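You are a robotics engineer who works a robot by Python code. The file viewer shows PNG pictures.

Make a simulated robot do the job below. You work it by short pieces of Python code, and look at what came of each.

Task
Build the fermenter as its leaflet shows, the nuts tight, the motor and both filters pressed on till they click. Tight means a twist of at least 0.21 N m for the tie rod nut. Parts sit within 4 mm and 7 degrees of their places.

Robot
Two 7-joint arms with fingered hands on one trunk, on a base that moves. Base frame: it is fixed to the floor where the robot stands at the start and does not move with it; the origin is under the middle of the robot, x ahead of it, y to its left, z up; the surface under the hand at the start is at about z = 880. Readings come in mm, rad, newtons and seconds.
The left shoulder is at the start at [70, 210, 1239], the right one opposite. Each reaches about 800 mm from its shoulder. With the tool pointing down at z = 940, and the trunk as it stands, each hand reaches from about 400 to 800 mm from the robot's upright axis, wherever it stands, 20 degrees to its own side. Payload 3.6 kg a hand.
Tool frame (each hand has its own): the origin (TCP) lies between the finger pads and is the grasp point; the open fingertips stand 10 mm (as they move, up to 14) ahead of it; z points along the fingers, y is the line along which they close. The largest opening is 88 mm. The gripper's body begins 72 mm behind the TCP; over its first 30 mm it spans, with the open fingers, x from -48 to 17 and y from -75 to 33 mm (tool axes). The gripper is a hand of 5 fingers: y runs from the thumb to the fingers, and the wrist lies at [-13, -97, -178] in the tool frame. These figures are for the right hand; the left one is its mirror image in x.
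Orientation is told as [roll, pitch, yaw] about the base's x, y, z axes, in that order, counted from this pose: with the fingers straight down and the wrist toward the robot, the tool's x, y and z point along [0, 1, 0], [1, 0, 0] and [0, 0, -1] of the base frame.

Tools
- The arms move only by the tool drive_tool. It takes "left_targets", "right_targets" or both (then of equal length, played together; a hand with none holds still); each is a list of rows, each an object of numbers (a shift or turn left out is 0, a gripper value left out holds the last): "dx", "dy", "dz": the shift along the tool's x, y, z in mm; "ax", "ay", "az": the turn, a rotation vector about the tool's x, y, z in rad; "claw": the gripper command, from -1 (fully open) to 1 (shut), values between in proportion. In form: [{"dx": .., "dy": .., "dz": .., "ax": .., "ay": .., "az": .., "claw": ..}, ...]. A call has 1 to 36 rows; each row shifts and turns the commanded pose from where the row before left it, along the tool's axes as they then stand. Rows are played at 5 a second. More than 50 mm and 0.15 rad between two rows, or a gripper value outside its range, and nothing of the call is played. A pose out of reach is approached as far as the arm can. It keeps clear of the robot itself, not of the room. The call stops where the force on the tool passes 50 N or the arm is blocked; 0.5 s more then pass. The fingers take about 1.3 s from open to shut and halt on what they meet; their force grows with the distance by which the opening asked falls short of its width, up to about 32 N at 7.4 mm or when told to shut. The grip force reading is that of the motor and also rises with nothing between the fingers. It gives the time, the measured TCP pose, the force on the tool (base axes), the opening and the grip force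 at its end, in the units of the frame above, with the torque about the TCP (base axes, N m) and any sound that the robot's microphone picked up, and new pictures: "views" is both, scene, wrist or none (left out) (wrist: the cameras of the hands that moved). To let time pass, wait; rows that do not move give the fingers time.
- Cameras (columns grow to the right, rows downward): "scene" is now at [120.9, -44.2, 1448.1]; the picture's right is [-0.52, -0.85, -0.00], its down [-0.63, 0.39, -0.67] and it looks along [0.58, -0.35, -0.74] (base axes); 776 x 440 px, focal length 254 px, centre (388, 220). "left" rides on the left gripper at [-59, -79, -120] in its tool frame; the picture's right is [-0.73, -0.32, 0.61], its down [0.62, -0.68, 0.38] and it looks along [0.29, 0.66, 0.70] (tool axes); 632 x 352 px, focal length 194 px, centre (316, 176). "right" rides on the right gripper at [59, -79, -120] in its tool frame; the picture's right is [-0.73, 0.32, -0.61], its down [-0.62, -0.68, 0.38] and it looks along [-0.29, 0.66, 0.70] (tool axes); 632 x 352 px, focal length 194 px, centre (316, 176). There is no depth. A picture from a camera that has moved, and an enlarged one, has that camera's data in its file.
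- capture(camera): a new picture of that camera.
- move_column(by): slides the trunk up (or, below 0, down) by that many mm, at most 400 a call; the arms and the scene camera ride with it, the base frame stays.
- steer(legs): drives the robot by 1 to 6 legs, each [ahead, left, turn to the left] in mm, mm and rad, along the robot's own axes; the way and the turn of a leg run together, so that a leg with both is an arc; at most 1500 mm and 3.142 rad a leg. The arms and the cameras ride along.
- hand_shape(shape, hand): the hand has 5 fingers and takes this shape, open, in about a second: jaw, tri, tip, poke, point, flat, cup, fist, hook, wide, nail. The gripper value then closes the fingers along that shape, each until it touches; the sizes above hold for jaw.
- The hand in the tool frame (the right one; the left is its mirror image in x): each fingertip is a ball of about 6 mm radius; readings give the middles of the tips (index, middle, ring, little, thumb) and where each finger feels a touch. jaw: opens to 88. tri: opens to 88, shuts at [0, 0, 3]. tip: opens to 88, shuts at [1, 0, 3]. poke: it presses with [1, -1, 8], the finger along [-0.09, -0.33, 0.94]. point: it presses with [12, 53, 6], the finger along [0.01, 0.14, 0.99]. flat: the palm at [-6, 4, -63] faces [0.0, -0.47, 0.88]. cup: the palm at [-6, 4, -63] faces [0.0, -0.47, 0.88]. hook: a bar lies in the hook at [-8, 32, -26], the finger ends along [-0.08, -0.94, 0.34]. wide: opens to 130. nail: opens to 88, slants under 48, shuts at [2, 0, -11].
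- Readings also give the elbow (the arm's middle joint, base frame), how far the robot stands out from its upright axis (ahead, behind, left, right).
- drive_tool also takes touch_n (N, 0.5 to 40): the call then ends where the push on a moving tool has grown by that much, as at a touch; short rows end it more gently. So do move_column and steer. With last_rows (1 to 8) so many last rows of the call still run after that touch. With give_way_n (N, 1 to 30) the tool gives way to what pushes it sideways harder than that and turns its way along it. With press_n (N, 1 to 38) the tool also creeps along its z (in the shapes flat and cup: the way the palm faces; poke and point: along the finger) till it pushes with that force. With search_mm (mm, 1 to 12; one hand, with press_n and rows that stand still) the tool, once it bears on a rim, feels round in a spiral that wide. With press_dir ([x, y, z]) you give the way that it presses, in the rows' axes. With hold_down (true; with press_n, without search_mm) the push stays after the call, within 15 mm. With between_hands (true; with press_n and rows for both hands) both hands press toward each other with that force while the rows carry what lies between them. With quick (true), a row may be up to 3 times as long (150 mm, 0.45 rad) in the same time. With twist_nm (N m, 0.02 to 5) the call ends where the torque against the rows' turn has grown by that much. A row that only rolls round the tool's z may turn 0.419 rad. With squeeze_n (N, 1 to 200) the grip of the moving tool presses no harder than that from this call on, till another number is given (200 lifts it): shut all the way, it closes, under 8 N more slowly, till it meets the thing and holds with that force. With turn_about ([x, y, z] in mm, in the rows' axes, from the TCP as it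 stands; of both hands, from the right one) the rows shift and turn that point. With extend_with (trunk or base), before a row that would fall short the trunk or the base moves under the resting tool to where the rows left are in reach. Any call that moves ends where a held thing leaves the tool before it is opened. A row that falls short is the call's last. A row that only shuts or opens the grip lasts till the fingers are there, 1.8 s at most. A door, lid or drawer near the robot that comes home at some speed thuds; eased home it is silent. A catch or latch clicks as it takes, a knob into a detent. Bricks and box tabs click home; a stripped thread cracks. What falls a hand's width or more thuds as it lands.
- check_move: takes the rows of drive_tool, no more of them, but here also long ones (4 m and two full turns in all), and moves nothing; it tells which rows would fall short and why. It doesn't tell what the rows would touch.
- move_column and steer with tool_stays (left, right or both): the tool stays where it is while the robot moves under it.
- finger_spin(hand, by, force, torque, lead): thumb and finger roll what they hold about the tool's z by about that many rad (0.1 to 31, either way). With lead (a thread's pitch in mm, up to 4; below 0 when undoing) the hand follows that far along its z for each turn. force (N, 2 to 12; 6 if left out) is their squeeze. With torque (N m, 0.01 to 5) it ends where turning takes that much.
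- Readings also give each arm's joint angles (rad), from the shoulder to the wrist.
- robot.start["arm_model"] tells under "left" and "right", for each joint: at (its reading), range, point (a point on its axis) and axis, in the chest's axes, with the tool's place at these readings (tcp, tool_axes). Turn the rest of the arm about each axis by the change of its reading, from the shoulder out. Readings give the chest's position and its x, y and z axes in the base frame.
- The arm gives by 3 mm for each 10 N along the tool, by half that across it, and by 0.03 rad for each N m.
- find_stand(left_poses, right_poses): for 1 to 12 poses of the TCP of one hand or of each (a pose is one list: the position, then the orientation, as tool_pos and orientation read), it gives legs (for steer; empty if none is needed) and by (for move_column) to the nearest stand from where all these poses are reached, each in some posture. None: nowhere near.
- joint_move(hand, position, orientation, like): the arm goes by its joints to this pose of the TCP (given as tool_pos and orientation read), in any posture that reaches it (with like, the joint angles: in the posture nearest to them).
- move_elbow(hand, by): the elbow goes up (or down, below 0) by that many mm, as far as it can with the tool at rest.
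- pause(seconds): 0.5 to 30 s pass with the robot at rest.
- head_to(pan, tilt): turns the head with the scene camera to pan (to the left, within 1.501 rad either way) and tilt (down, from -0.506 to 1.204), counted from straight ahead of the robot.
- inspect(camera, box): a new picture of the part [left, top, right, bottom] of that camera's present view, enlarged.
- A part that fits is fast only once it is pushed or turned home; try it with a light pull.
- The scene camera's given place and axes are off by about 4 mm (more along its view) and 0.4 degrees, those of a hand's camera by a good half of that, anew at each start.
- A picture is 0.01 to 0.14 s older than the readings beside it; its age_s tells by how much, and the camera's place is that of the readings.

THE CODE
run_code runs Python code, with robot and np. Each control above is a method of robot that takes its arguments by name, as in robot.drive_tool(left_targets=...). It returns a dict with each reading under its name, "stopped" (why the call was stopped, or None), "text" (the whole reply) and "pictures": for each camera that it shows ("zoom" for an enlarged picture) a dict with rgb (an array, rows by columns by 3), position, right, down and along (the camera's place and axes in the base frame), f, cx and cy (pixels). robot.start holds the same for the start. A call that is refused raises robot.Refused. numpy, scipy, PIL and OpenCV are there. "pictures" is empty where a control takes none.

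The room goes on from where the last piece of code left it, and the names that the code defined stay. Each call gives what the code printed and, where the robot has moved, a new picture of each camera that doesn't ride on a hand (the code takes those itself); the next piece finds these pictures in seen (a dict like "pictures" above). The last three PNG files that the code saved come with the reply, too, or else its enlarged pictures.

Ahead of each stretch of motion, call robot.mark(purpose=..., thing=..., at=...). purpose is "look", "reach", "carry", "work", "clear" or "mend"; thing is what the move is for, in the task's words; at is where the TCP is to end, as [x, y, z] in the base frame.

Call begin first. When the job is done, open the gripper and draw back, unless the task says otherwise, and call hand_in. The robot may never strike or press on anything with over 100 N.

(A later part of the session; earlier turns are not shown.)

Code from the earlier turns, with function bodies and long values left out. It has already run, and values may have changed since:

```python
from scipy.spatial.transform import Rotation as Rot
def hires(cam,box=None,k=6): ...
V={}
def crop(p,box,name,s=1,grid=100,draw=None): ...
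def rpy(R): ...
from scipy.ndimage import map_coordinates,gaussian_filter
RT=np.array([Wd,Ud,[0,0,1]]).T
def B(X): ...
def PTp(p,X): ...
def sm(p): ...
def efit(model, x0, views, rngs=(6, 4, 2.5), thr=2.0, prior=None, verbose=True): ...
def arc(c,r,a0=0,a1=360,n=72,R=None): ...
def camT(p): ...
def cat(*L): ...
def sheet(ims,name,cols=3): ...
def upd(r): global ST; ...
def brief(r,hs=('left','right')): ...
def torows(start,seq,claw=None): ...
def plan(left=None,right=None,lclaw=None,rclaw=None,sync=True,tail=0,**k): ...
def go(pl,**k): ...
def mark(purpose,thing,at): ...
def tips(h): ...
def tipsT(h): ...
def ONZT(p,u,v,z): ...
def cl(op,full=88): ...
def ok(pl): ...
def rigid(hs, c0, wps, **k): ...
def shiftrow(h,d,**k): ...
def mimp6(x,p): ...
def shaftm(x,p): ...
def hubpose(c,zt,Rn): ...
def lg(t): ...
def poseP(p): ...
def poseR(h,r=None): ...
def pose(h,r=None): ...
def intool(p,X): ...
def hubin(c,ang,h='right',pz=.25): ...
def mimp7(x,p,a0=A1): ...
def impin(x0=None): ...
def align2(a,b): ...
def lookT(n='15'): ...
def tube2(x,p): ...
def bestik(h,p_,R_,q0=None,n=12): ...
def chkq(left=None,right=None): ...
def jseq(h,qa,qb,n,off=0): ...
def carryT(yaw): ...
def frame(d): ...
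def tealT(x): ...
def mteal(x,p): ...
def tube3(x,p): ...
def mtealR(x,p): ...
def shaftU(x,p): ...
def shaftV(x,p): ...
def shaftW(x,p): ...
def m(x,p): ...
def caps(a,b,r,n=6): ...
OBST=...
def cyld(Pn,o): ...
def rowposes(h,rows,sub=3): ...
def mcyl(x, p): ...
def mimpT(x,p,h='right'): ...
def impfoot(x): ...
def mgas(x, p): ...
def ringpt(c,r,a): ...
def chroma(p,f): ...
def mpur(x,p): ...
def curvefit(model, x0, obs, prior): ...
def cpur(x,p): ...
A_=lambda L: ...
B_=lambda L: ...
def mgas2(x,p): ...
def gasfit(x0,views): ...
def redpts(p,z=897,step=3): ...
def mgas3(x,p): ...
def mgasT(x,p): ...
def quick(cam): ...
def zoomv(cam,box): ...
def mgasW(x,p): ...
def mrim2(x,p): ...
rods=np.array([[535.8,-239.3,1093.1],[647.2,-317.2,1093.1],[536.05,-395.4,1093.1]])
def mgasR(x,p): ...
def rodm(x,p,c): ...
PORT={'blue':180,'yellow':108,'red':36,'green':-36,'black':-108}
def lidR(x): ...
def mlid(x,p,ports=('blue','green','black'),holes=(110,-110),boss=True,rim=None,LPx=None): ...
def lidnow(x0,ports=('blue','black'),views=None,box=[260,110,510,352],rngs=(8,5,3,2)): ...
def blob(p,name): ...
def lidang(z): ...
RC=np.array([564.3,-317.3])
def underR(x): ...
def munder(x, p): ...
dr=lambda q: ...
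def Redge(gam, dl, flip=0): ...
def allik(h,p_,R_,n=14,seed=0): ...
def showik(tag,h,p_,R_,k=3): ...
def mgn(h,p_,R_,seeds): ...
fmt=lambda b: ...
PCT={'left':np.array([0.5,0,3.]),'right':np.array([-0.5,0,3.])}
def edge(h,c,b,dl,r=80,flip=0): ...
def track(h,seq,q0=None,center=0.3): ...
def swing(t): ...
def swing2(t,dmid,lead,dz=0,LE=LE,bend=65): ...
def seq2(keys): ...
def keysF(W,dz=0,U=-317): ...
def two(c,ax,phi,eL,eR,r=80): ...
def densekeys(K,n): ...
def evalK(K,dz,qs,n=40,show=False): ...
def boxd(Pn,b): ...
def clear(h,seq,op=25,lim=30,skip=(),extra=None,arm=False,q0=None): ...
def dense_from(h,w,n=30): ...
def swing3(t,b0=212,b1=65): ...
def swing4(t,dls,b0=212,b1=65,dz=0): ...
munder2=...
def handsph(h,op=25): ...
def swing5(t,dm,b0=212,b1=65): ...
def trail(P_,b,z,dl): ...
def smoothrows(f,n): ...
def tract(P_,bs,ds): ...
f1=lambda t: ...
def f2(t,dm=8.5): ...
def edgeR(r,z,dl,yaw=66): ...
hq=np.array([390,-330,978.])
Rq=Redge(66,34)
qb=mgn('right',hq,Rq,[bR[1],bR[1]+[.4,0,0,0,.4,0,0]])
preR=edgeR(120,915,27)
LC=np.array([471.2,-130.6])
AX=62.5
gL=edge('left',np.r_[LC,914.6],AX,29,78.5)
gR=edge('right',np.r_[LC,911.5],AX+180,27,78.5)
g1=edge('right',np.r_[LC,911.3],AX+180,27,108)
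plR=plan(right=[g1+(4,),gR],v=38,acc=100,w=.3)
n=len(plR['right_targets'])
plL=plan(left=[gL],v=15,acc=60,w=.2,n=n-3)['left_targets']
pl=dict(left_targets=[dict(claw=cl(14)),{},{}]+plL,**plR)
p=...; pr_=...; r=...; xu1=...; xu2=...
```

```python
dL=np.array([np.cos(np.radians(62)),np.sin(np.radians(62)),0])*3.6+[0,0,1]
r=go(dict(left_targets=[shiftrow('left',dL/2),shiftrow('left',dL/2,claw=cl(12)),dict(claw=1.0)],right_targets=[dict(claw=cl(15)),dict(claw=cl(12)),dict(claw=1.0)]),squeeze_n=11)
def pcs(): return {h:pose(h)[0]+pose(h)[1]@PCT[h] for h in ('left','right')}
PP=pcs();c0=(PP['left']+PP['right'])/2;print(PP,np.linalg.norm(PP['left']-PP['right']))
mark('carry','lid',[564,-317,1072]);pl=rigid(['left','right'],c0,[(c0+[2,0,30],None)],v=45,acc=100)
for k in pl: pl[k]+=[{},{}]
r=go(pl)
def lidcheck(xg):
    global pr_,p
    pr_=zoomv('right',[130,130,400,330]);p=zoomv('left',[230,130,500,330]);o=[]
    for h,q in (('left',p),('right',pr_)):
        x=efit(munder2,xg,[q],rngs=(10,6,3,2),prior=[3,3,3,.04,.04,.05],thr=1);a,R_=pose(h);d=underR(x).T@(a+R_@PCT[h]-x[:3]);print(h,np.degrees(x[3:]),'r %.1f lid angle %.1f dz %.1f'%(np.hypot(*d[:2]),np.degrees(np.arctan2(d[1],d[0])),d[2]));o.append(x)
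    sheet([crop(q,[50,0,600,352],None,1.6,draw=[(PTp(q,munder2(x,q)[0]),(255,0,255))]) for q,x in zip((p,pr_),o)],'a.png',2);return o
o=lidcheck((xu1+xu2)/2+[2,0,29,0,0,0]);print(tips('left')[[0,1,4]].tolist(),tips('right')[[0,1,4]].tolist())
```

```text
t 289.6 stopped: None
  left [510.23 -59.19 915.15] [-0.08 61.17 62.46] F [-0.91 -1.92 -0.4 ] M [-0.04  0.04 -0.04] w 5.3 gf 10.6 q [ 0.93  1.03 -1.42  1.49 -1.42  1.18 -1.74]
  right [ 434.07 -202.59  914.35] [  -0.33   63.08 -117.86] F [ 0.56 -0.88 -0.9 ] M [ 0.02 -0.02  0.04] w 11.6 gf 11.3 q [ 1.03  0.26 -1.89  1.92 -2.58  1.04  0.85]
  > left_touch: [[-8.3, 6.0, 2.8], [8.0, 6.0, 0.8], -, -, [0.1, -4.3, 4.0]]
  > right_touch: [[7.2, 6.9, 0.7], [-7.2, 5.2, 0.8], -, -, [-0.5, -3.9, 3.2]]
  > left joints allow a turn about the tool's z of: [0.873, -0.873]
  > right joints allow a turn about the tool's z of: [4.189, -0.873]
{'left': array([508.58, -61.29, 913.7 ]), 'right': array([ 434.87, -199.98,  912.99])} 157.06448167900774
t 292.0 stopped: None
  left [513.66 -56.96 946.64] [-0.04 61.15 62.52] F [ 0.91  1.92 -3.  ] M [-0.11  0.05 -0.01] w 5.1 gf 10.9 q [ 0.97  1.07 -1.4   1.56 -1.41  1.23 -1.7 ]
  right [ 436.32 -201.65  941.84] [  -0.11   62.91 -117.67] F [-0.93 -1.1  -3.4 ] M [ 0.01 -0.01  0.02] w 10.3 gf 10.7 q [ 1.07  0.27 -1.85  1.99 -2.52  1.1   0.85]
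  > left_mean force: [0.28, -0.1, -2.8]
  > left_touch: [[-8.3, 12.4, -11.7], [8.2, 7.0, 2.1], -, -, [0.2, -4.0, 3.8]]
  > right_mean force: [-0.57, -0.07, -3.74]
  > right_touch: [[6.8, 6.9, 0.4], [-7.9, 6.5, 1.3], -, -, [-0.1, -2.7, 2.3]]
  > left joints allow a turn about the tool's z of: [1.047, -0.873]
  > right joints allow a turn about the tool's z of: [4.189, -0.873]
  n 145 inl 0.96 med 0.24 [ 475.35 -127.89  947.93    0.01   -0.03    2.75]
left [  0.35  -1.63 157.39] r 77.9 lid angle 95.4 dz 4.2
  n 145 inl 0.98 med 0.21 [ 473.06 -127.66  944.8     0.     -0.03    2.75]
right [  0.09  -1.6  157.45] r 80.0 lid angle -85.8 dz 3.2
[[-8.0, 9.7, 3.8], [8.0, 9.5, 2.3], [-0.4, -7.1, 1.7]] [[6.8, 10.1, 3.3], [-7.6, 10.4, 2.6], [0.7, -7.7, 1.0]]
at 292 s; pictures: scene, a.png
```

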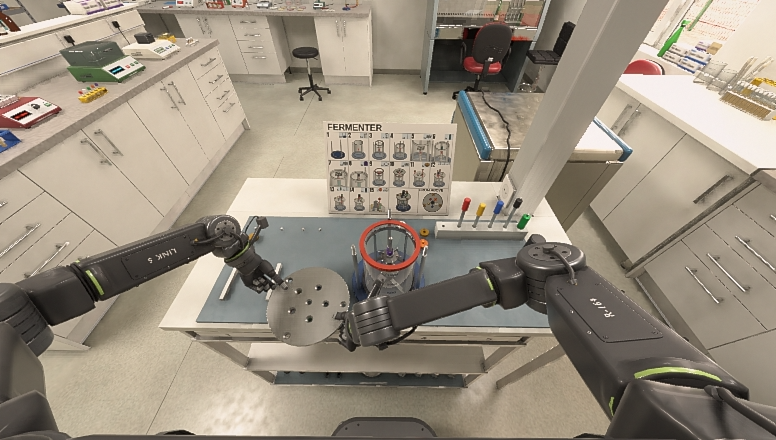

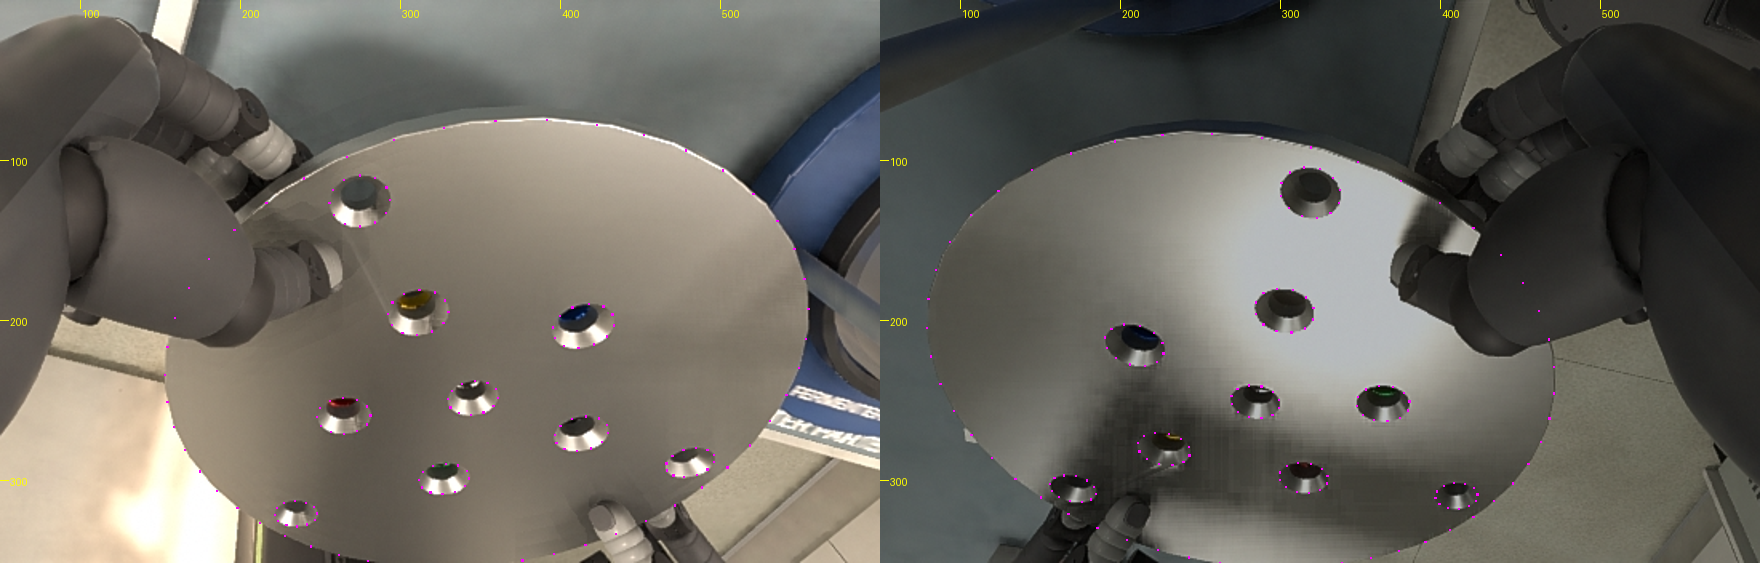

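```python
def tworows(K,v=130,w=.55,acc=200,r=79.2):
    D=densekeys(K,400);P2=[two(k[:3],*k[3:],r=r) for k in D]
    ds=np.zeros(len(D)-1)
    for h in ('left','right'):
        Pp=np.array([x[h][0] for x in P2]);Rr=Rot.from_matrix(np.array([x[h][1] for x in P2]))
        ds=np.maximum(ds,np.maximum(np.linalg.norm(np.diff(Pp,axis=0),axis=1),(Rr[:-1].inv()*Rr[1:]).magnitude()*v/w))
    s=np.r_[0,np.cumsum(ds+1e-6)];S=s[-1];vm=min(v,np.sqrt(S*acc));ta=vm/acc;Tt=S/vm+ta;n=int(np.ceil(Tt*5));t=np.linspace(0,Tt,n+1)[1:]
    ss=np.where(t<ta,acc*t*t/2,np.where(t>Tt-ta,S-acc*(Tt-t)**2/2,vm*(t-ta/2)));Dk=np.stack([np.interp(ss,s,D[:,i]) for i in range(D.shape[1])],1)
    out={}
    for h in ('left','right'):
        a,R_=pose(h);a0,R0_=P2[0][h];dp=a-a0;dr=Rot.from_matrix(R0_.T@R_).as_rotvec();seq=[]
        for k,f in zip(Dk,np.clip(1-2.5*ss/S,0,1)):
            q,Rq=two(k[:3],*k[3:],r=r)[h];seq.append((q+dp*f,Rq@Rot.from_rotvec(dr*f).as_matrix()))
        out[h+'_targets']=torows((a,R_),seq);print(h,'start offset',dp.round(1),np.degrees(dr).round(1))
    return out
def state2():
    PP=pcs();c=(PP['left']+PP['right'])/2;d=PP['left']-PP['right'];print('centre',c,'half',np.linalg.norm(d)/2,'bearing',np.degrees(np.arctan2(d[1],d[0])),'dz',d[2]);return c,np.degrees(np.arctan2(d[1],d[0])),np.linalg.norm(d)/2
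c0,ax0,r0_=state2()
KA=[[*c0,ax0,0,29,27],[469,-132,1040,66,0,27,24],[466,-142,1135,73,0,24,20],[478,-215,1178,83,0,15,15],[488,-305,1203,90,-8,3,3]]
pl=tworows(KA,v=140,r=79.4);print(len(pl['left_targets']))
OBST.pop('lid',None)
for h in ('left','right'): clear(h,pl,4,arm=True,skip=('table',))
if ok(pl):
    r=go(pl);c0,ax0,r0_=state2();print(tips('left')[[0,1,4]].tolist(),tips('right')[[0,1,4]].tolist())
    o=lidcheck(np.r_[c0+[0,0,4],0,np.radians(8),np.radians(ax0+94.8)])
```

```text
centre [ 474.56 -129.06  942.84] half 79.41344293590942 bearing 61.85249992251014 dz 4.723141466480456
left start offset [-0.   0.   2.4] [ 0.1 -0.6 -0.3]
right start offset [ 0.   0.  -2.4] [-0.1 -0.5 -0.2]
18
left clear {'bar1': (26.3, 0, [8.0, 29.0, -27.0])} of 37 ik err 0 margin 0.09
right clear {'vessel': (21.2, 0, [59.0, -79.0, -120.0])} of 37 ik err 0 margin 0.18
t 296.1 stopped: None
  left [ 487.29 -225.49 1202.01] [ 68.64  81.38 158.57] F [-0.29  1.37 -3.2 ] M [0.03 0.03 0.  ] w 4.7 gf 11.4 q [ 1.38  1.18 -1.39  2.15 -0.97  0.99 -0.73]
  right [ 486.61 -389.36 1204.79] [ -71.87   81.84 -161.65] F [ 0.03 -1.55 -3.5 ] M [-0.02 -0.01 -0.01] w 9.7 gf 11.3 q [ 1.31  1.15 -1.31  2.17 -1.03  0.98 -0.67]
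  > left_touch: [[-8.4, 4.9, 2.7], [7.7, 5.2, 1.4], -, -, [-0.3, -3.3, 2.7]]
  > right_touch: [[6.6, 5.7, 2.1], [-7.4, 4.2, 1.7], -, -, [-0.1, -2.8, 2.4]]
  > left joints allow a turn about the tool's z of: [1.222, -1.222]
  > right joints allow a turn about the tool's z of: [1.396, -1.396]
centre [ 486.43 -307.43 1203.32] half 78.95311214501314 bearing 89.75189411905768 dz -2.810038755700816
[[-8.4, 8.7, 3.5], [7.8, 9.4, 1.8], [-0.4, -7.1, 1.7]] [[6.4, 9.3, 2.4], [-8.7, 8.1, 2.0], [0.9, -9.0, 2.0]]
  n 143 inl 0.94 med 0.23 [ 487.71 -306.07 1207.91   -0.02    0.16    3.23]
left [ -1.13   9.22 185.18] r 77.7 lid angle 95.1 dz 4.5
  n 154 inl 0.97 med 0.24 [ 485.72 -305.33 1207.05   -0.02    0.16    3.23]
right [ -0.95   9.21 185.02] r 81.0 lid angle -85.6 dz 3.6
at 296 s; pictures: scene, a.png
```

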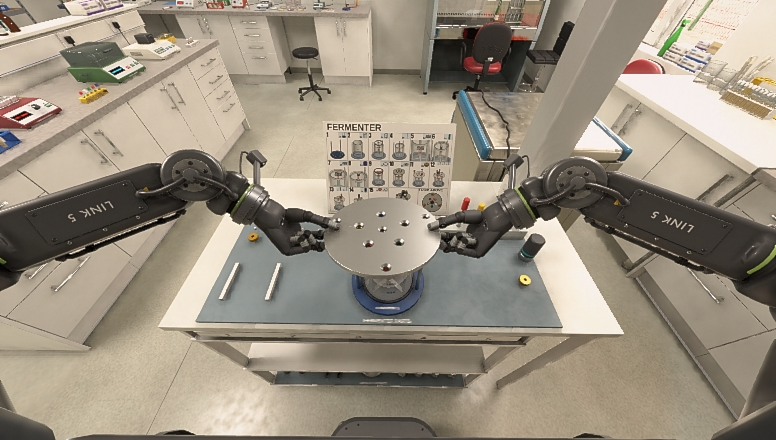

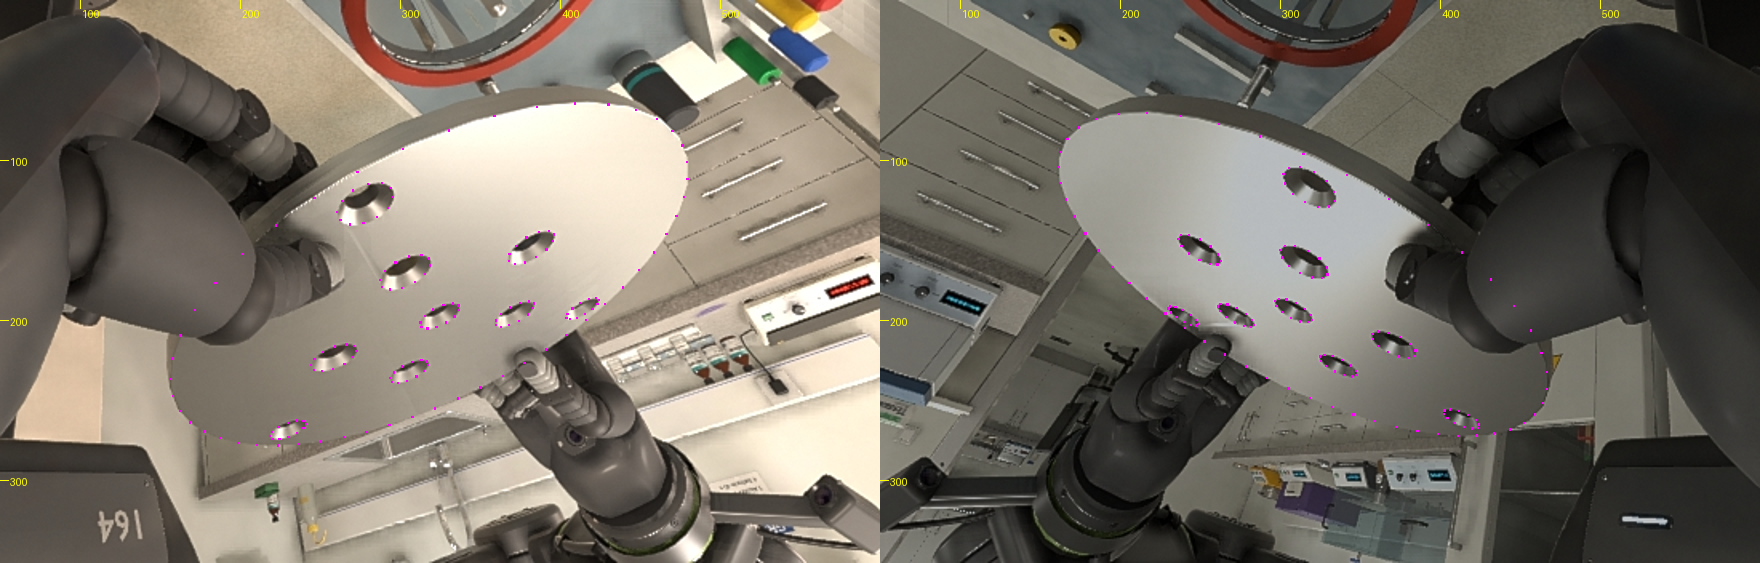

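```python
KB=[[*c0,ax0,-8,3,3],[486,-314,1210,90,-45,-11,-11],[486,-317,1212,90,-90,-14,-14],[496,-317,1208,91,-135,-15,-15],[530,-317,1197,93.5,-172,-15,-15],[562,-317.3,1185,94.9,-180,-15,-15]]
pl=tworows(KB,v=130,w=.62,r=79.2);print(len(pl['left_targets']),max(np.linalg.norm([w['ax'],w['ay'],w['az']]) for w in pl['left_targets']))
for h in ('left','right'): clear(h,pl,4,arm=True)
if ok(pl):
    mark('mend','lid',[562,-317,1185]);r=go(pl);c0,ax0,r0_=state2();print(tips('left')[[0,1,4]].tolist(),tips('right')[[0,1,4]].tolist())
    ps=V['s53']=zoomv('scene',[325,170,455,260]);pr_=quick('right');p=quick('left')
    sheet([crop(ps,[0,0,776,440],None,1.2),crop(p,[100,50,632,352],None,1.7),crop(pr_,[0,50,532,352],None,1.7)],'a.png',2)
```

```text
left start offset [-0.  -0.3 -1.4] [-0.1 -0.4 -0. ]
right start offset [0.  0.3 1.4] [ 0.4 -0.3 -0.3]
29 0.12085303035629465
left clear {} of 59 ik err 0 margin 0.25
right clear {} of 59 ik err 0 margin 0.23
t 303.2 stopped: None
  left [ 554.62 -234.86 1186.14] [  0.44 -75.11 -85.58] F [-0.52 -3.27 -2.9 ] M [-0.03  0.01  0.01] w 4.6 gf 11.4 q [ 1.17  0.98 -1.62  1.71  0.49  1.    0.81]
  right [ 568.78 -398.78 1184.44] [  0.57 -74.85  94.02] F [-0.65  1.9  -3.4 ] M [ 0.05 -0.02  0.  ] w 8.3 gf 11.2 q [ 1.19  0.87 -1.6   1.49  0.36  1.2   1.  ]
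  > left_touch: [[-7.4, 2.9, 4.0], [7.8, 4.4, 3.7], -, -, [0.6, -5.6, 2.0]]
  > right_touch: [[6.2, 3.7, 4.3], [-8.2, 5.8, 3.7], -, -, [-0.8, -4.9, 0.7]]
  > left joints allow a turn about the tool's z of: [0.873, -1.047]
  > right joints allow a turn about the tool's z of: [2.094, -0.349]
centre [ 562.2  -316.78 1184.51] half 79.37270846551993 bearing 94.94432510305283 dz 1.717879591027895
[[-6.6, 7.4, 3.0], [8.1, 8.0, 2.2], [1.1, -9.2, 3.5]] [[7.1, 8.4, 2.3], [-7.2, 9.1, 3.1], [-0.6, -8.8, 1.7]]
at 303 s; pictures: scene, a.png
```

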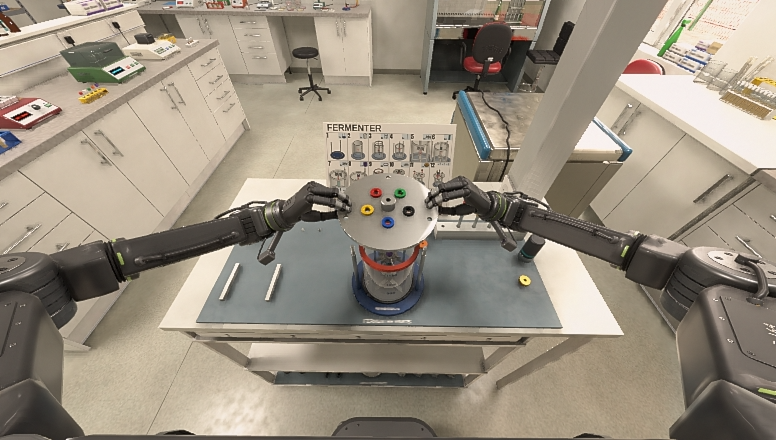

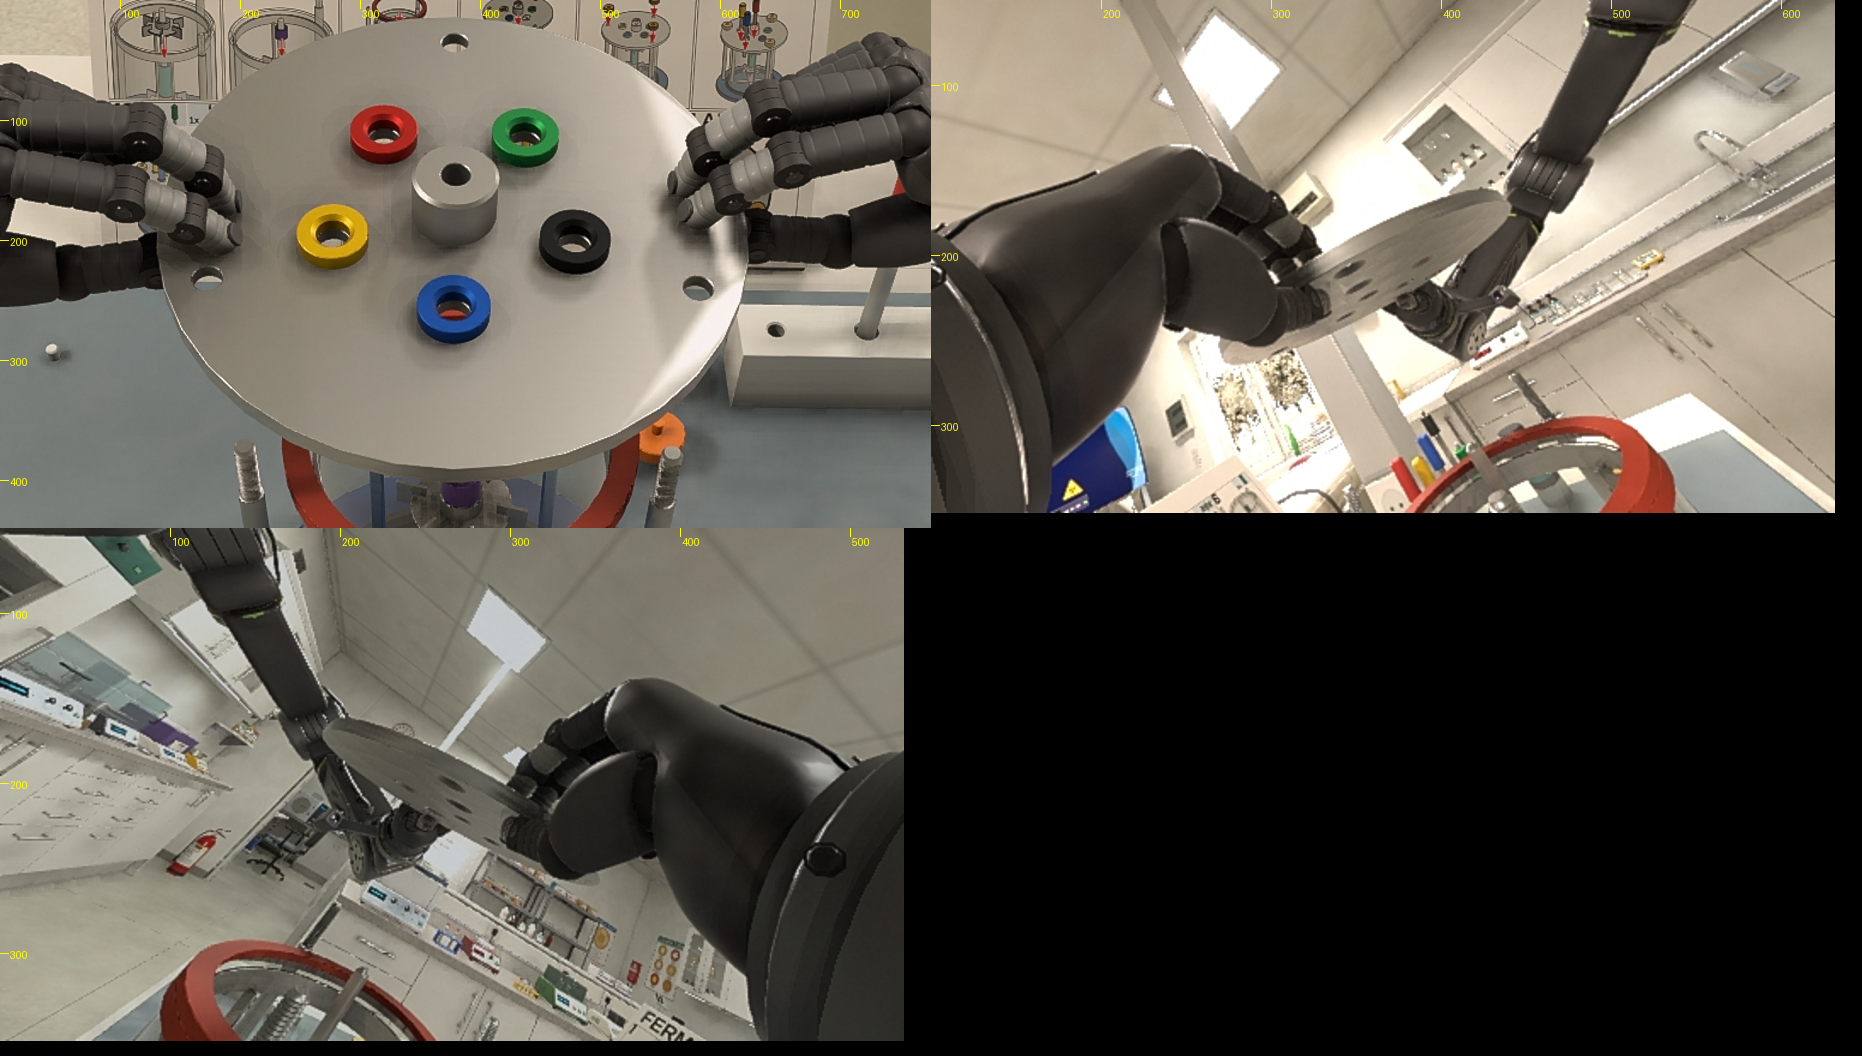

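```python
mark('carry','lid',[564.3,-317.3,1114]);r=upd(robot.move_column(by=-70));brief(r);c0,ax0,r0_=state2()
ps=V['s54']=hires('scene',[325,170,455,290])
allp=tuple(PORT)
def mlidS(x,p): return mlid(x,p,ports=allp,holes=(0,110,-110),rim=(120,240))
xl=efit(mlidS,[c0[0],c0[1],c0[2]+4,0,0,0],[ps],rngs=(14,10,6,3,2),prior=[3,3,.5,.04,.04,.04],thr=1);print(np.degrees(xl[3:]))
def munderL(x,p,hs=((83,0),(83,110),(83,-110),(0,0),(41,180),(41,108),(41,-108))):
    Ri=lidR(x);c=np.array(x[:3]);P3=lambda r,a:c+Ri@np.array([r*np.cos(np.radians(a)),r*np.sin(np.radians(a)),-8])
    return cat(*[arc(P3(r_,a),7.73 if r_!=41 else 8.54,0,360,14,Ri) for r_,a in hs],arc(P3(0,0),96.2,120,240,30,Ri))
p=V['l54']=hires('left',[290,150,460,300],k=5);pr_=V['r54']=hires('right',[172,150,342,300],k=5)
dr=lambda q:[(PTp(q,munderL(xl,q)[0]),(255,0,255)),(PTp(q,np.vstack([arc(a,3.6,n=12)[0] for a in rods])),(0,255,0))]
sheet([crop(ps,[0,0,780,720],None,1,draw=[(PTp(ps,mlidS(xl,ps)[0]),(255,0,255))]),crop(p,[0,0,850,750],None,1,draw=dr(p)),crop(pr_,[0,0,850,750],None,1,draw=dr(pr_))],'a.png',2)
```

```text
t 304.8 stopped: None
  left [ 554.24 -234.06 1116.37] [  0.81 -75.   -85.83] F [ 0.25 -1.59 -2.7 ] M [-0.08 -0.    0.01] w 4.0 gf 11.1 q [ 1.17  0.98 -1.62  1.71  0.49  1.    0.81]
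  right [ 569.   -397.94 1114.01] [  0.24 -74.8   94.47] F [-0.15  3.08 -3.9 ] M [ 0.07 -0.02  0.02] w 7.8 gf 10.6 q [ 1.2   0.87 -1.61  1.49  0.37  1.2   1.  ]
  > left_touch: [[-6.9, 3.4, 3.9], [7.0, 4.0, 4.4], -, -, [1.6, -5.2, 1.4]]
  > right_touch: [[6.8, 4.0, 4.3], [-6.9, 5.2, 4.4], -, -, [0.6, -5.0, 1.8]]
centre [ 562.13 -315.96 1114.41] half 79.38493688077995 bearing 95.15890862546415 dz 2.364302543445092
  n 272 inl 0.97 med 0.25 [ 560.36 -314.04 1119.53    0.01   -0.04    0.01]
[ 0.5  -2.51  0.3 ]
at 305 s; pictures: scene, a.png
```

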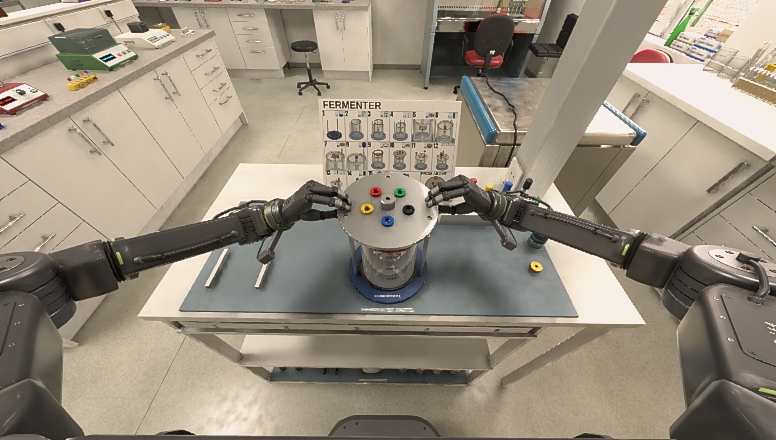

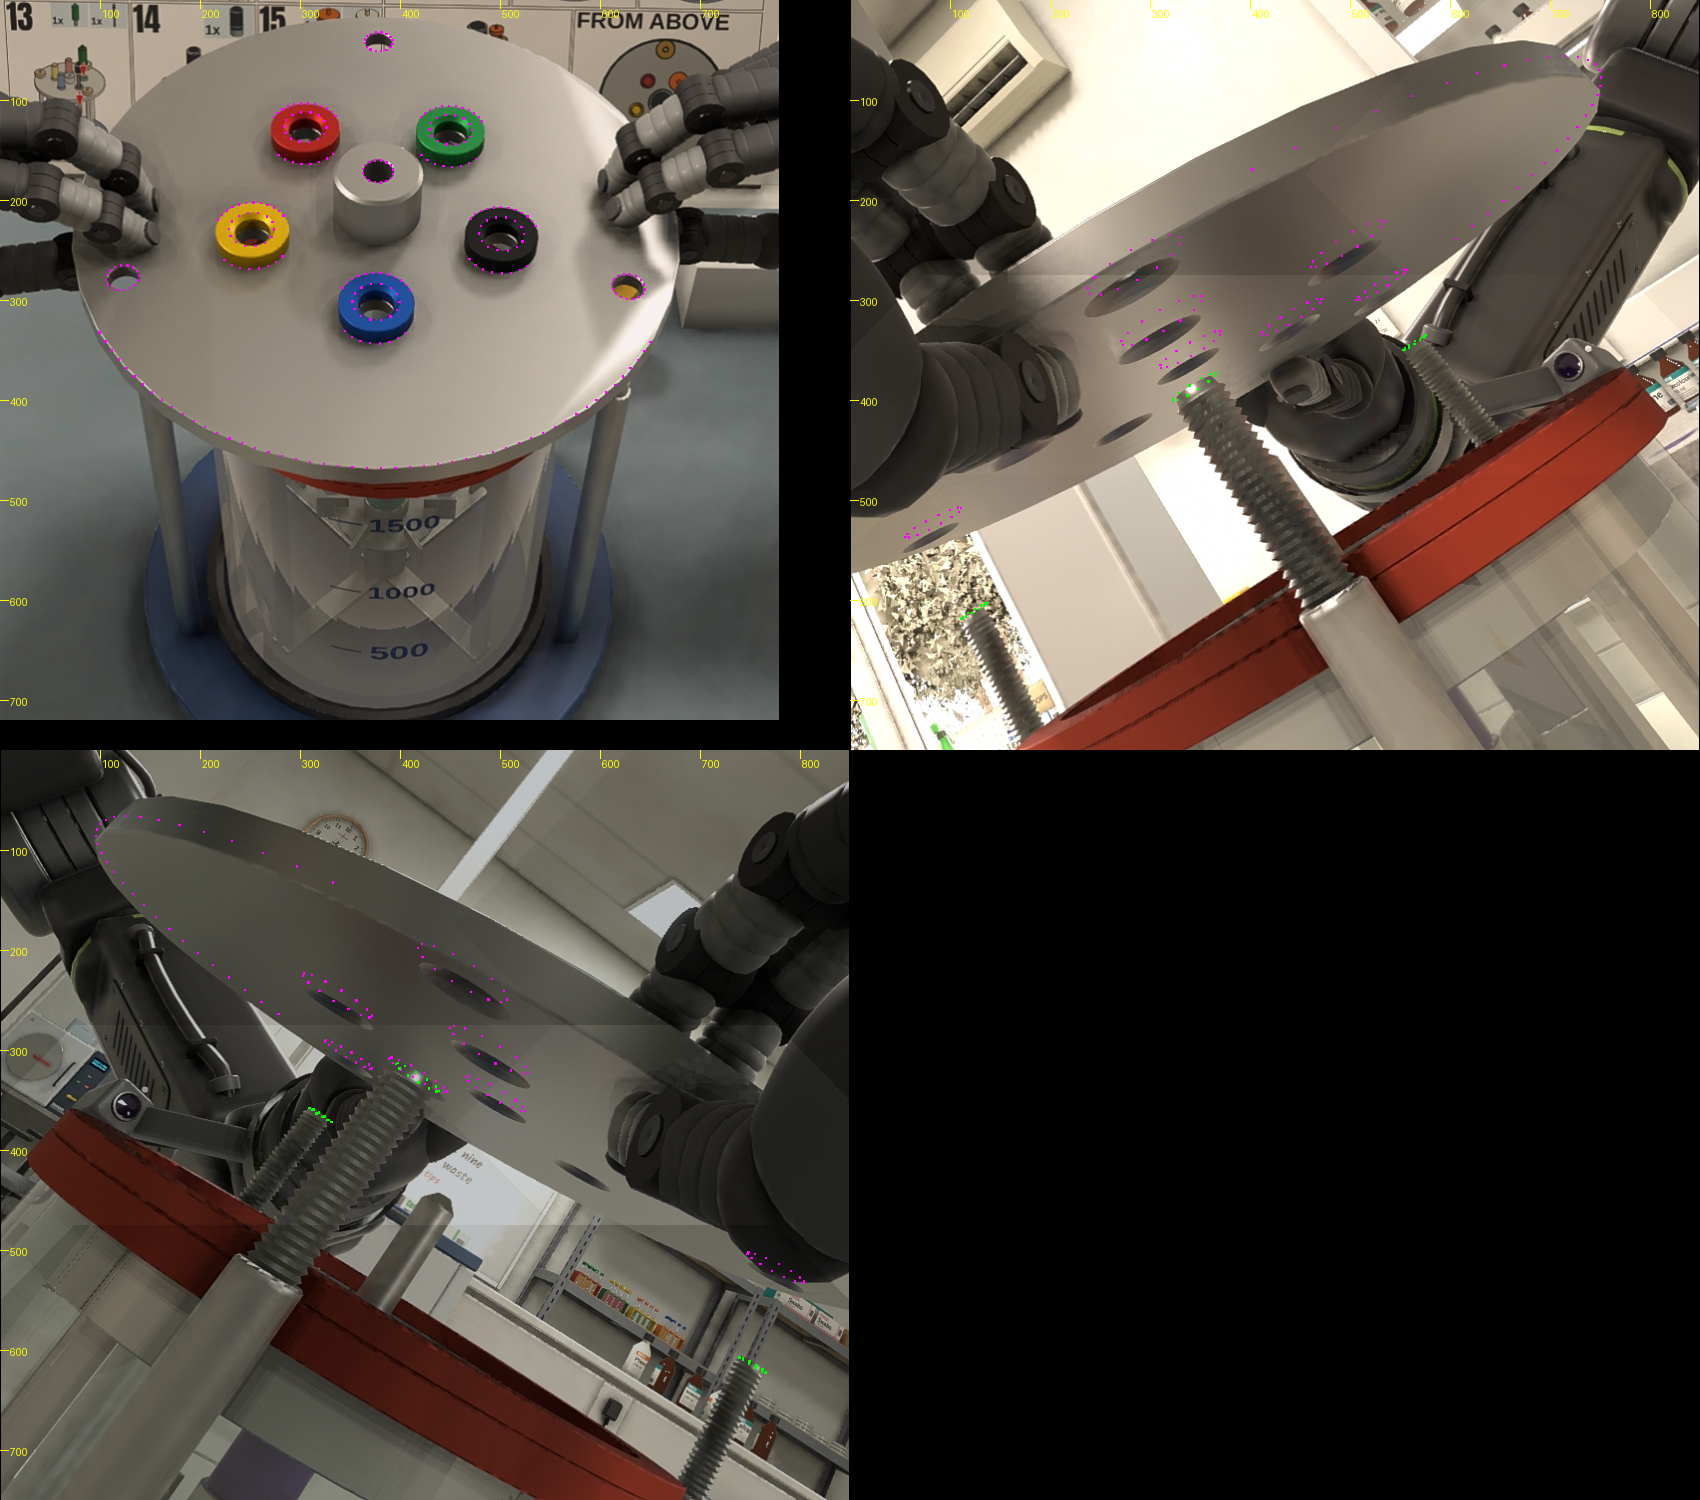

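```python
def munderL(x,p,th=10):
    Ri=lidR(x);c=np.array(x[:3]);P3=lambda r,a,z=-th:c+Ri@np.array([r*np.cos(np.radians(a)),r*np.sin(np.radians(a)),z])
    hs=((83,0),(83,110),(41,180),(41,108),(41,-108)) if p['cam']=='left' else ((83,-110),(41,180),(41,-108))
    return cat(*[arc(P3(r_,a),7.73 if r_!=41 else 8.54,0,360,14,Ri) for r_,a in hs],arc(P3(0,0),96.2,*((215,250) if p['cam']=='left' else (115,150)),12,Ri),arc(P3(0,0,0),96.2,*((115,185) if p['cam']=='left' else (175,245)),24,Ri))
xh=efit(munderL,xl+[1,0,-.5,0,0,0],[p,pr_],rngs=(10,6,3,2),prior=[3,3,3,.04,.04,.04],thr=.6);print(np.degrees(xh[3:]))
xa=efit(lambda x,q:mlidS(x,q) if q['cam']=='scene' else munderL(x,q),xh,[p,pr_,ps],rngs=(6,3,2),prior=[3,3,3,.04,.04,.04],thr=.6);print(np.degrees(xa[3:]))
# thread pitch along rod C and rod A
for q,rd in ((pr_,rods[2]),(p,rods[0])):
    zz=np.linspace(1067,1090,1000);d=camT(q)[:2]-rd[:2];d/=np.linalg.norm(d);uv=PTp(q,np.c_[np.tile(rd[:2]+3.6*d,(1000,1)),zz]);g=map_coordinates(sm(q).mean(2),[uv[:,1],uv[:,0]],order=1);g-=gaussian_filter(g,60)
    per=np.linspace(1,2.5,300);print('pitch',per[np.argmax([abs((g*np.exp(2j*np.pi*zz/a)).sum()) for a in per])])
dr=lambda q:[(PTp(q,munderL(xh,q)[0]),(255,0,255)),(PTp(q,np.vstack([arc(a,3.6,n=12)[0] for a in rods])),(0,255,0))]
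sheet([crop(p,[0,0,850,750],None,1,draw=dr(p)),crop(pr_,[0,0,850,750],None,1,draw=dr(pr_))],'a.png',2)
```

```text
n 146 inl 0.87 med 0.40 [ 562.59 -315.62 1119.28    0.01   -0.04   -0.  ]
[ 0.63 -2.55 -0.12]
  n 282 inl 0.84 med 0.51 [ 561.85 -315.24 1119.17    0.01   -0.04   -0.01]
[ 0.64 -2.53 -0.39]
pitch 1.245819397993311
pitch 1.245819397993311
at 305 s; pictures: a.png
```

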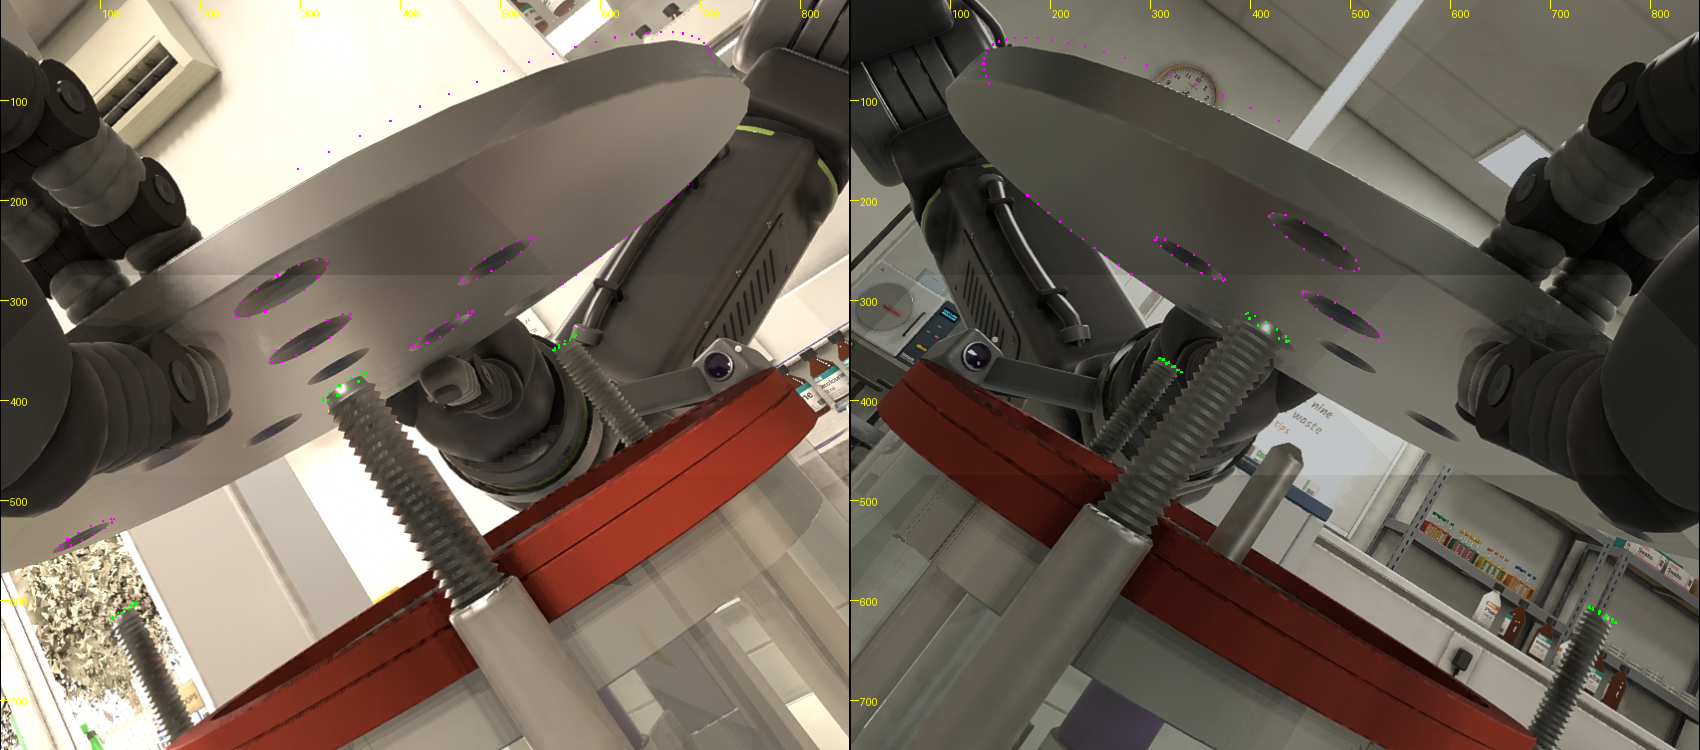

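```python
Ri=lidR(xh);cu=xh[:3]+Ri@np.array([0,0,-10.]);Rrel=Rot.from_rotvec([0,0,np.radians(0.15)]).as_matrix()@Ri.T;print(cu)
pl=rigid(['left','right'],cu,[(np.r_[RC,1099],Rrel,3),(np.r_[RC,1064.5],Rrel)],v=24,acc=60,w=.12);print(len(pl['left_targets']))
if ok(pl):
    mark('carry','lid',[564.3,-317.3,1070]);r=go(pl,touch_n=4.5);c0,ax0,r0_=state2()
    ps=V['s55']=hires('scene',[325,190,455,290]);p=V['l55']=zoomv('left',[290,150,500,300]);pr_=V['r55']=zoomv('right',[132,150,342,300])
    xl=efit(mlidS,[*RC,c0[2]+3,0,0,0],[ps],rngs=(14,10,6,3,2),prior=[3,3,.5,.04,.04,.04],thr=1);print(np.degrees(xl[3:]))
    sheet([crop(ps,[0,0,780,600],None,1,draw=[(PTp(ps,mlidS(xl,ps)[0]),(255,0,255))]),crop(p,[60,0,570,352],None,1.6),crop(pr_,[60,0,570,352],None,1.6)],'a.png',2)
```

```text
[ 563.03 -315.51 1109.29]
12
t 307.8 stopped: None
  left [ 555.91 -235.37 1072.53] [ -9.08 -75.47 -75.87] F [ 1.56 -3.61 -1.9 ] M [-0.09  0.01  0.  ] w 3.5 gf 11.4 q [ 1.08  0.92 -1.63  1.61  0.49  1.06  0.77]
  right [ 570.11 -400.34 1071.34] [ 10.36 -74.58  85.17] F [-1.31  0.56 -1.3 ] M [ 0.09  0.02 -0.01] w 8.4 gf 11.1 q [ 1.12  0.81 -1.62  1.38  0.35  1.27  0.99]
  > left_touch: [[-7.5, 3.9, 4.4], [8.2, 5.5, 3.6], -, -, [0.0, -4.7, 2.1]]
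  > right_touch: [[6.8, 4.5, 4.3], [-6.2, 6.1, 4.5], -, -, [0.9, -4.4, 0.5]]
  > left joints allow a turn about the tool's z of: [0.698, -1.222]
  > right joints allow a turn about the tool's z of: [2.094, -0.175]
centre [ 563.48 -317.82 1071.15] half 79.88758648367728 bearing 94.90347737641946 dz 1.2395704111534087
  n 276 inl 0.97 med 0.25 [ 561.38 -316.65 1075.59   -0.      0.      0.  ]
[-0.05  0.14  0.27]
at 308 s; pictures: scene, a.png
```

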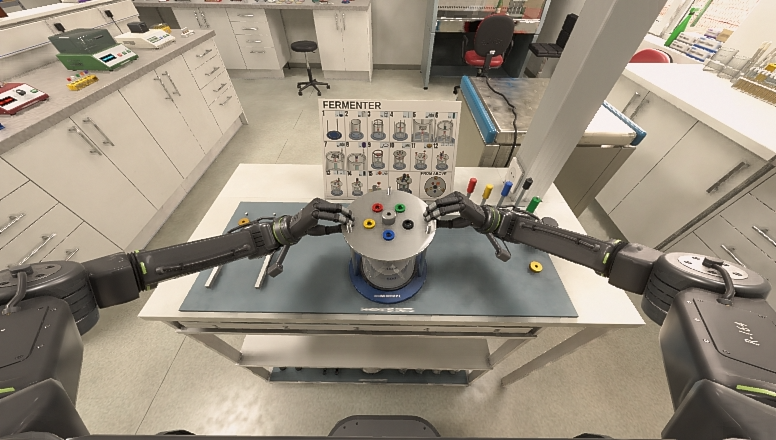

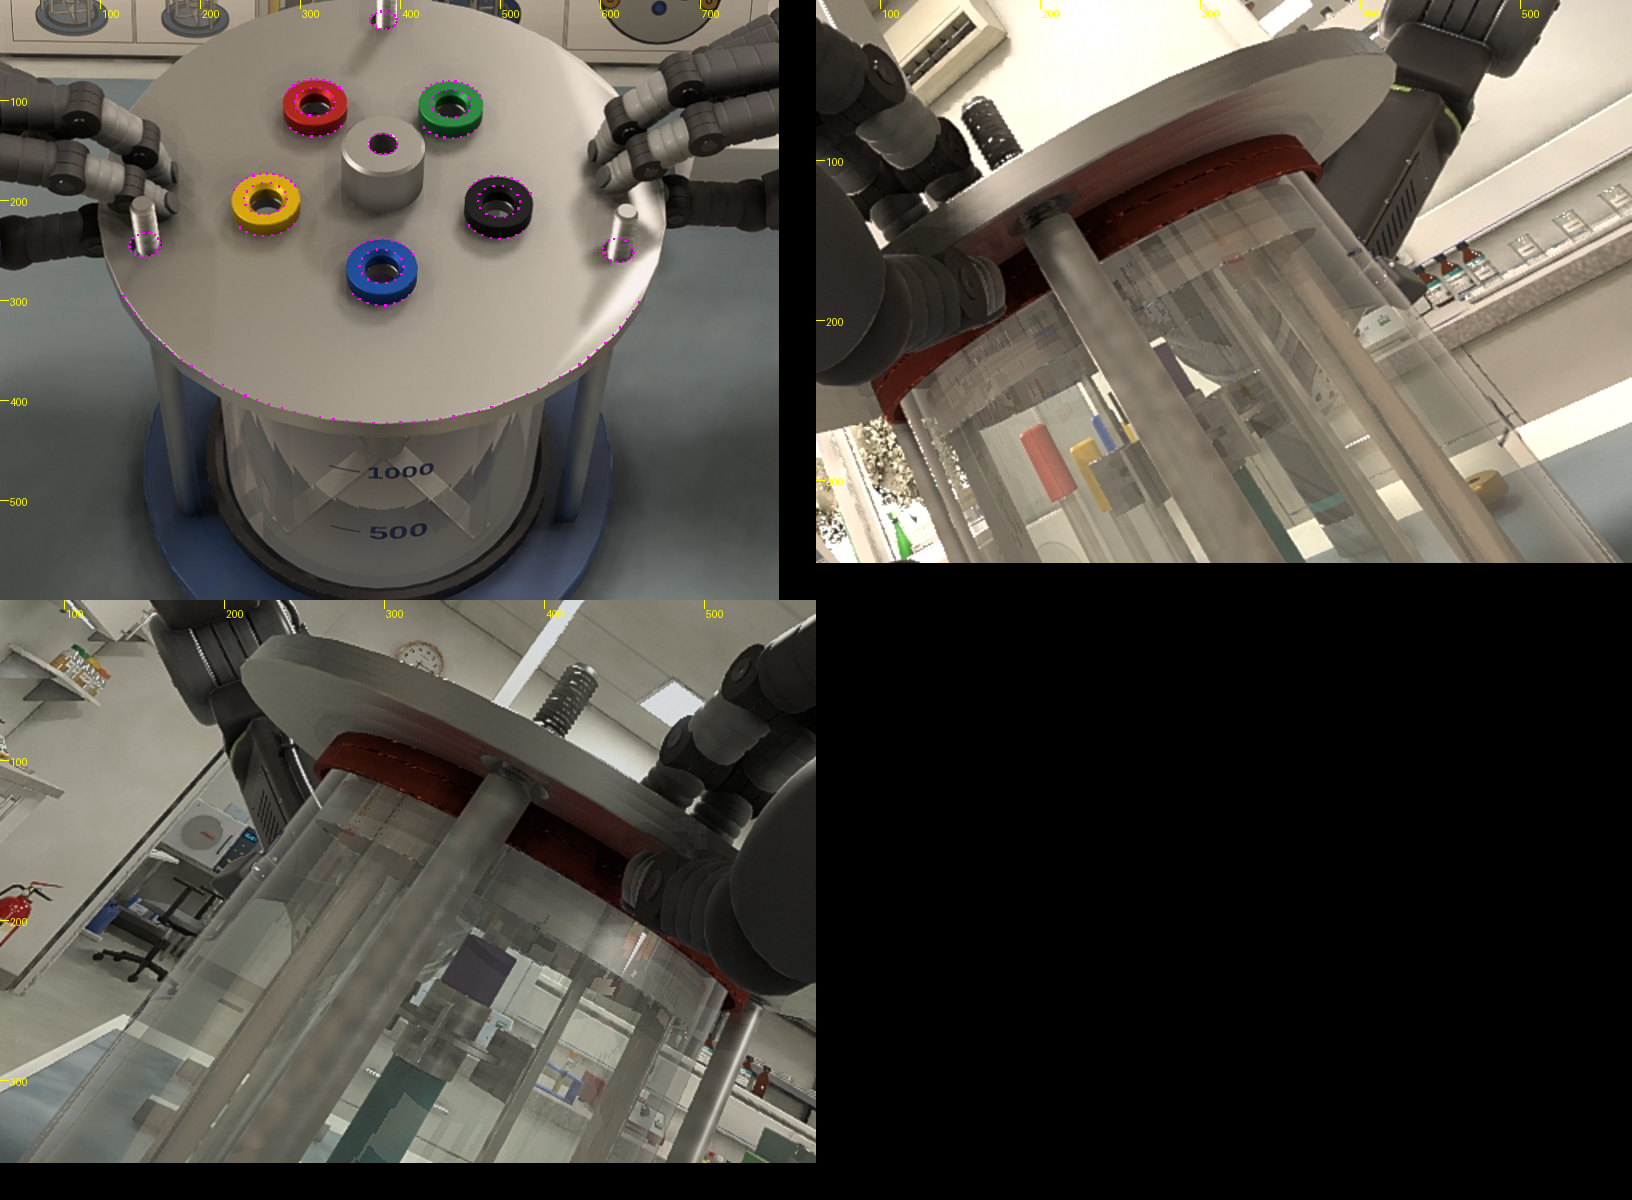

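```python
a=np.array([np.cos(np.radians(93)),np.sin(np.radians(93)),0])
pl=plan(left=[(pose('left')[0]+a*55+[0,0,-1.5],None)],right=[(pose('right')[0]-a*55+[0,0,-1.5],None)],v=80,acc=160)
for k in pl: pl[k]=[dict(claw=cl(22))]+pl[k]
if ok(pl):
    mark('clear','lid',pose('left')[0]+a*55);r=go(pl)
    r=upd(robot.move_column(by=72));brief(r)
    ps=V['s56']=hires('scene',[335,200,445,300])
    xl=efit(mlidS,[*RC,1073.5,0,0,0],[ps],rngs=(10,6,3,2),prior=[3,3,.01,.04,.04,.04],thr=1);print(np.degrees(xl[3:]))
    crop(ps,[0,0,774,600],'a.png',1.5,draw=[(PTp(ps,mlidS(xl,ps)[0]),(255,0,255)),(PTp(ps,np.vstack([arc(a,3.6,n=12)[0] for a in rods])),(0,255,0))])
```

```text
t 311.4 stopped: None
  left [ 551.95 -180.65 1069.16] [-11.08 -75.34 -74.41] F [-0.96 -0.28 -0.5 ] M [-0.03  0.04 -0.05] w 23.2 gf 0.0 q [ 1.07  1.01 -1.63  1.55  0.45  1.2   0.85]
  right [ 574.9  -455.37 1069.16] [ 10.28 -74.34  85.26] F [ 0.75  0.63 -1.  ] M [-0.02 -0.01  0.03] w 20.6 gf 0.1 q [ 1.12  0.88 -1.62  1.29  0.33  1.41  1.04]
  > left joints allow a turn about the tool's z of: [0.349, -1.396]
  > right joints allow a turn about the tool's z of: [1.92, 0.0]
t 313.0 stopped: None
  left [ 553.87 -180.24 1140.84] [-11.15 -75.37 -74.28] F [ 0.52 -0.37  0.3 ] M [ 0.04 -0.03  0.  ] w 23.2 gf 0.1 q [ 1.1   1.01 -1.67  1.55  0.47  1.21  0.83]
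  right [ 572.49 -454.92 1140.23] [ 10.66 -74.32  84.83] F [-0.04 -0.22  0.3 ] M [-0.02 -0.02  0.01] w 20.6 gf 0.0 q [ 1.13  0.88 -1.62  1.29  0.34  1.41  1.04]
  n 272 inl 0.94 med 0.25 [ 563.16 -316.7  1073.5    -0.     -0.01    0.  ]
[-0.15 -0.29  0.25]
at 313 s; pictures: scene, a.png
```

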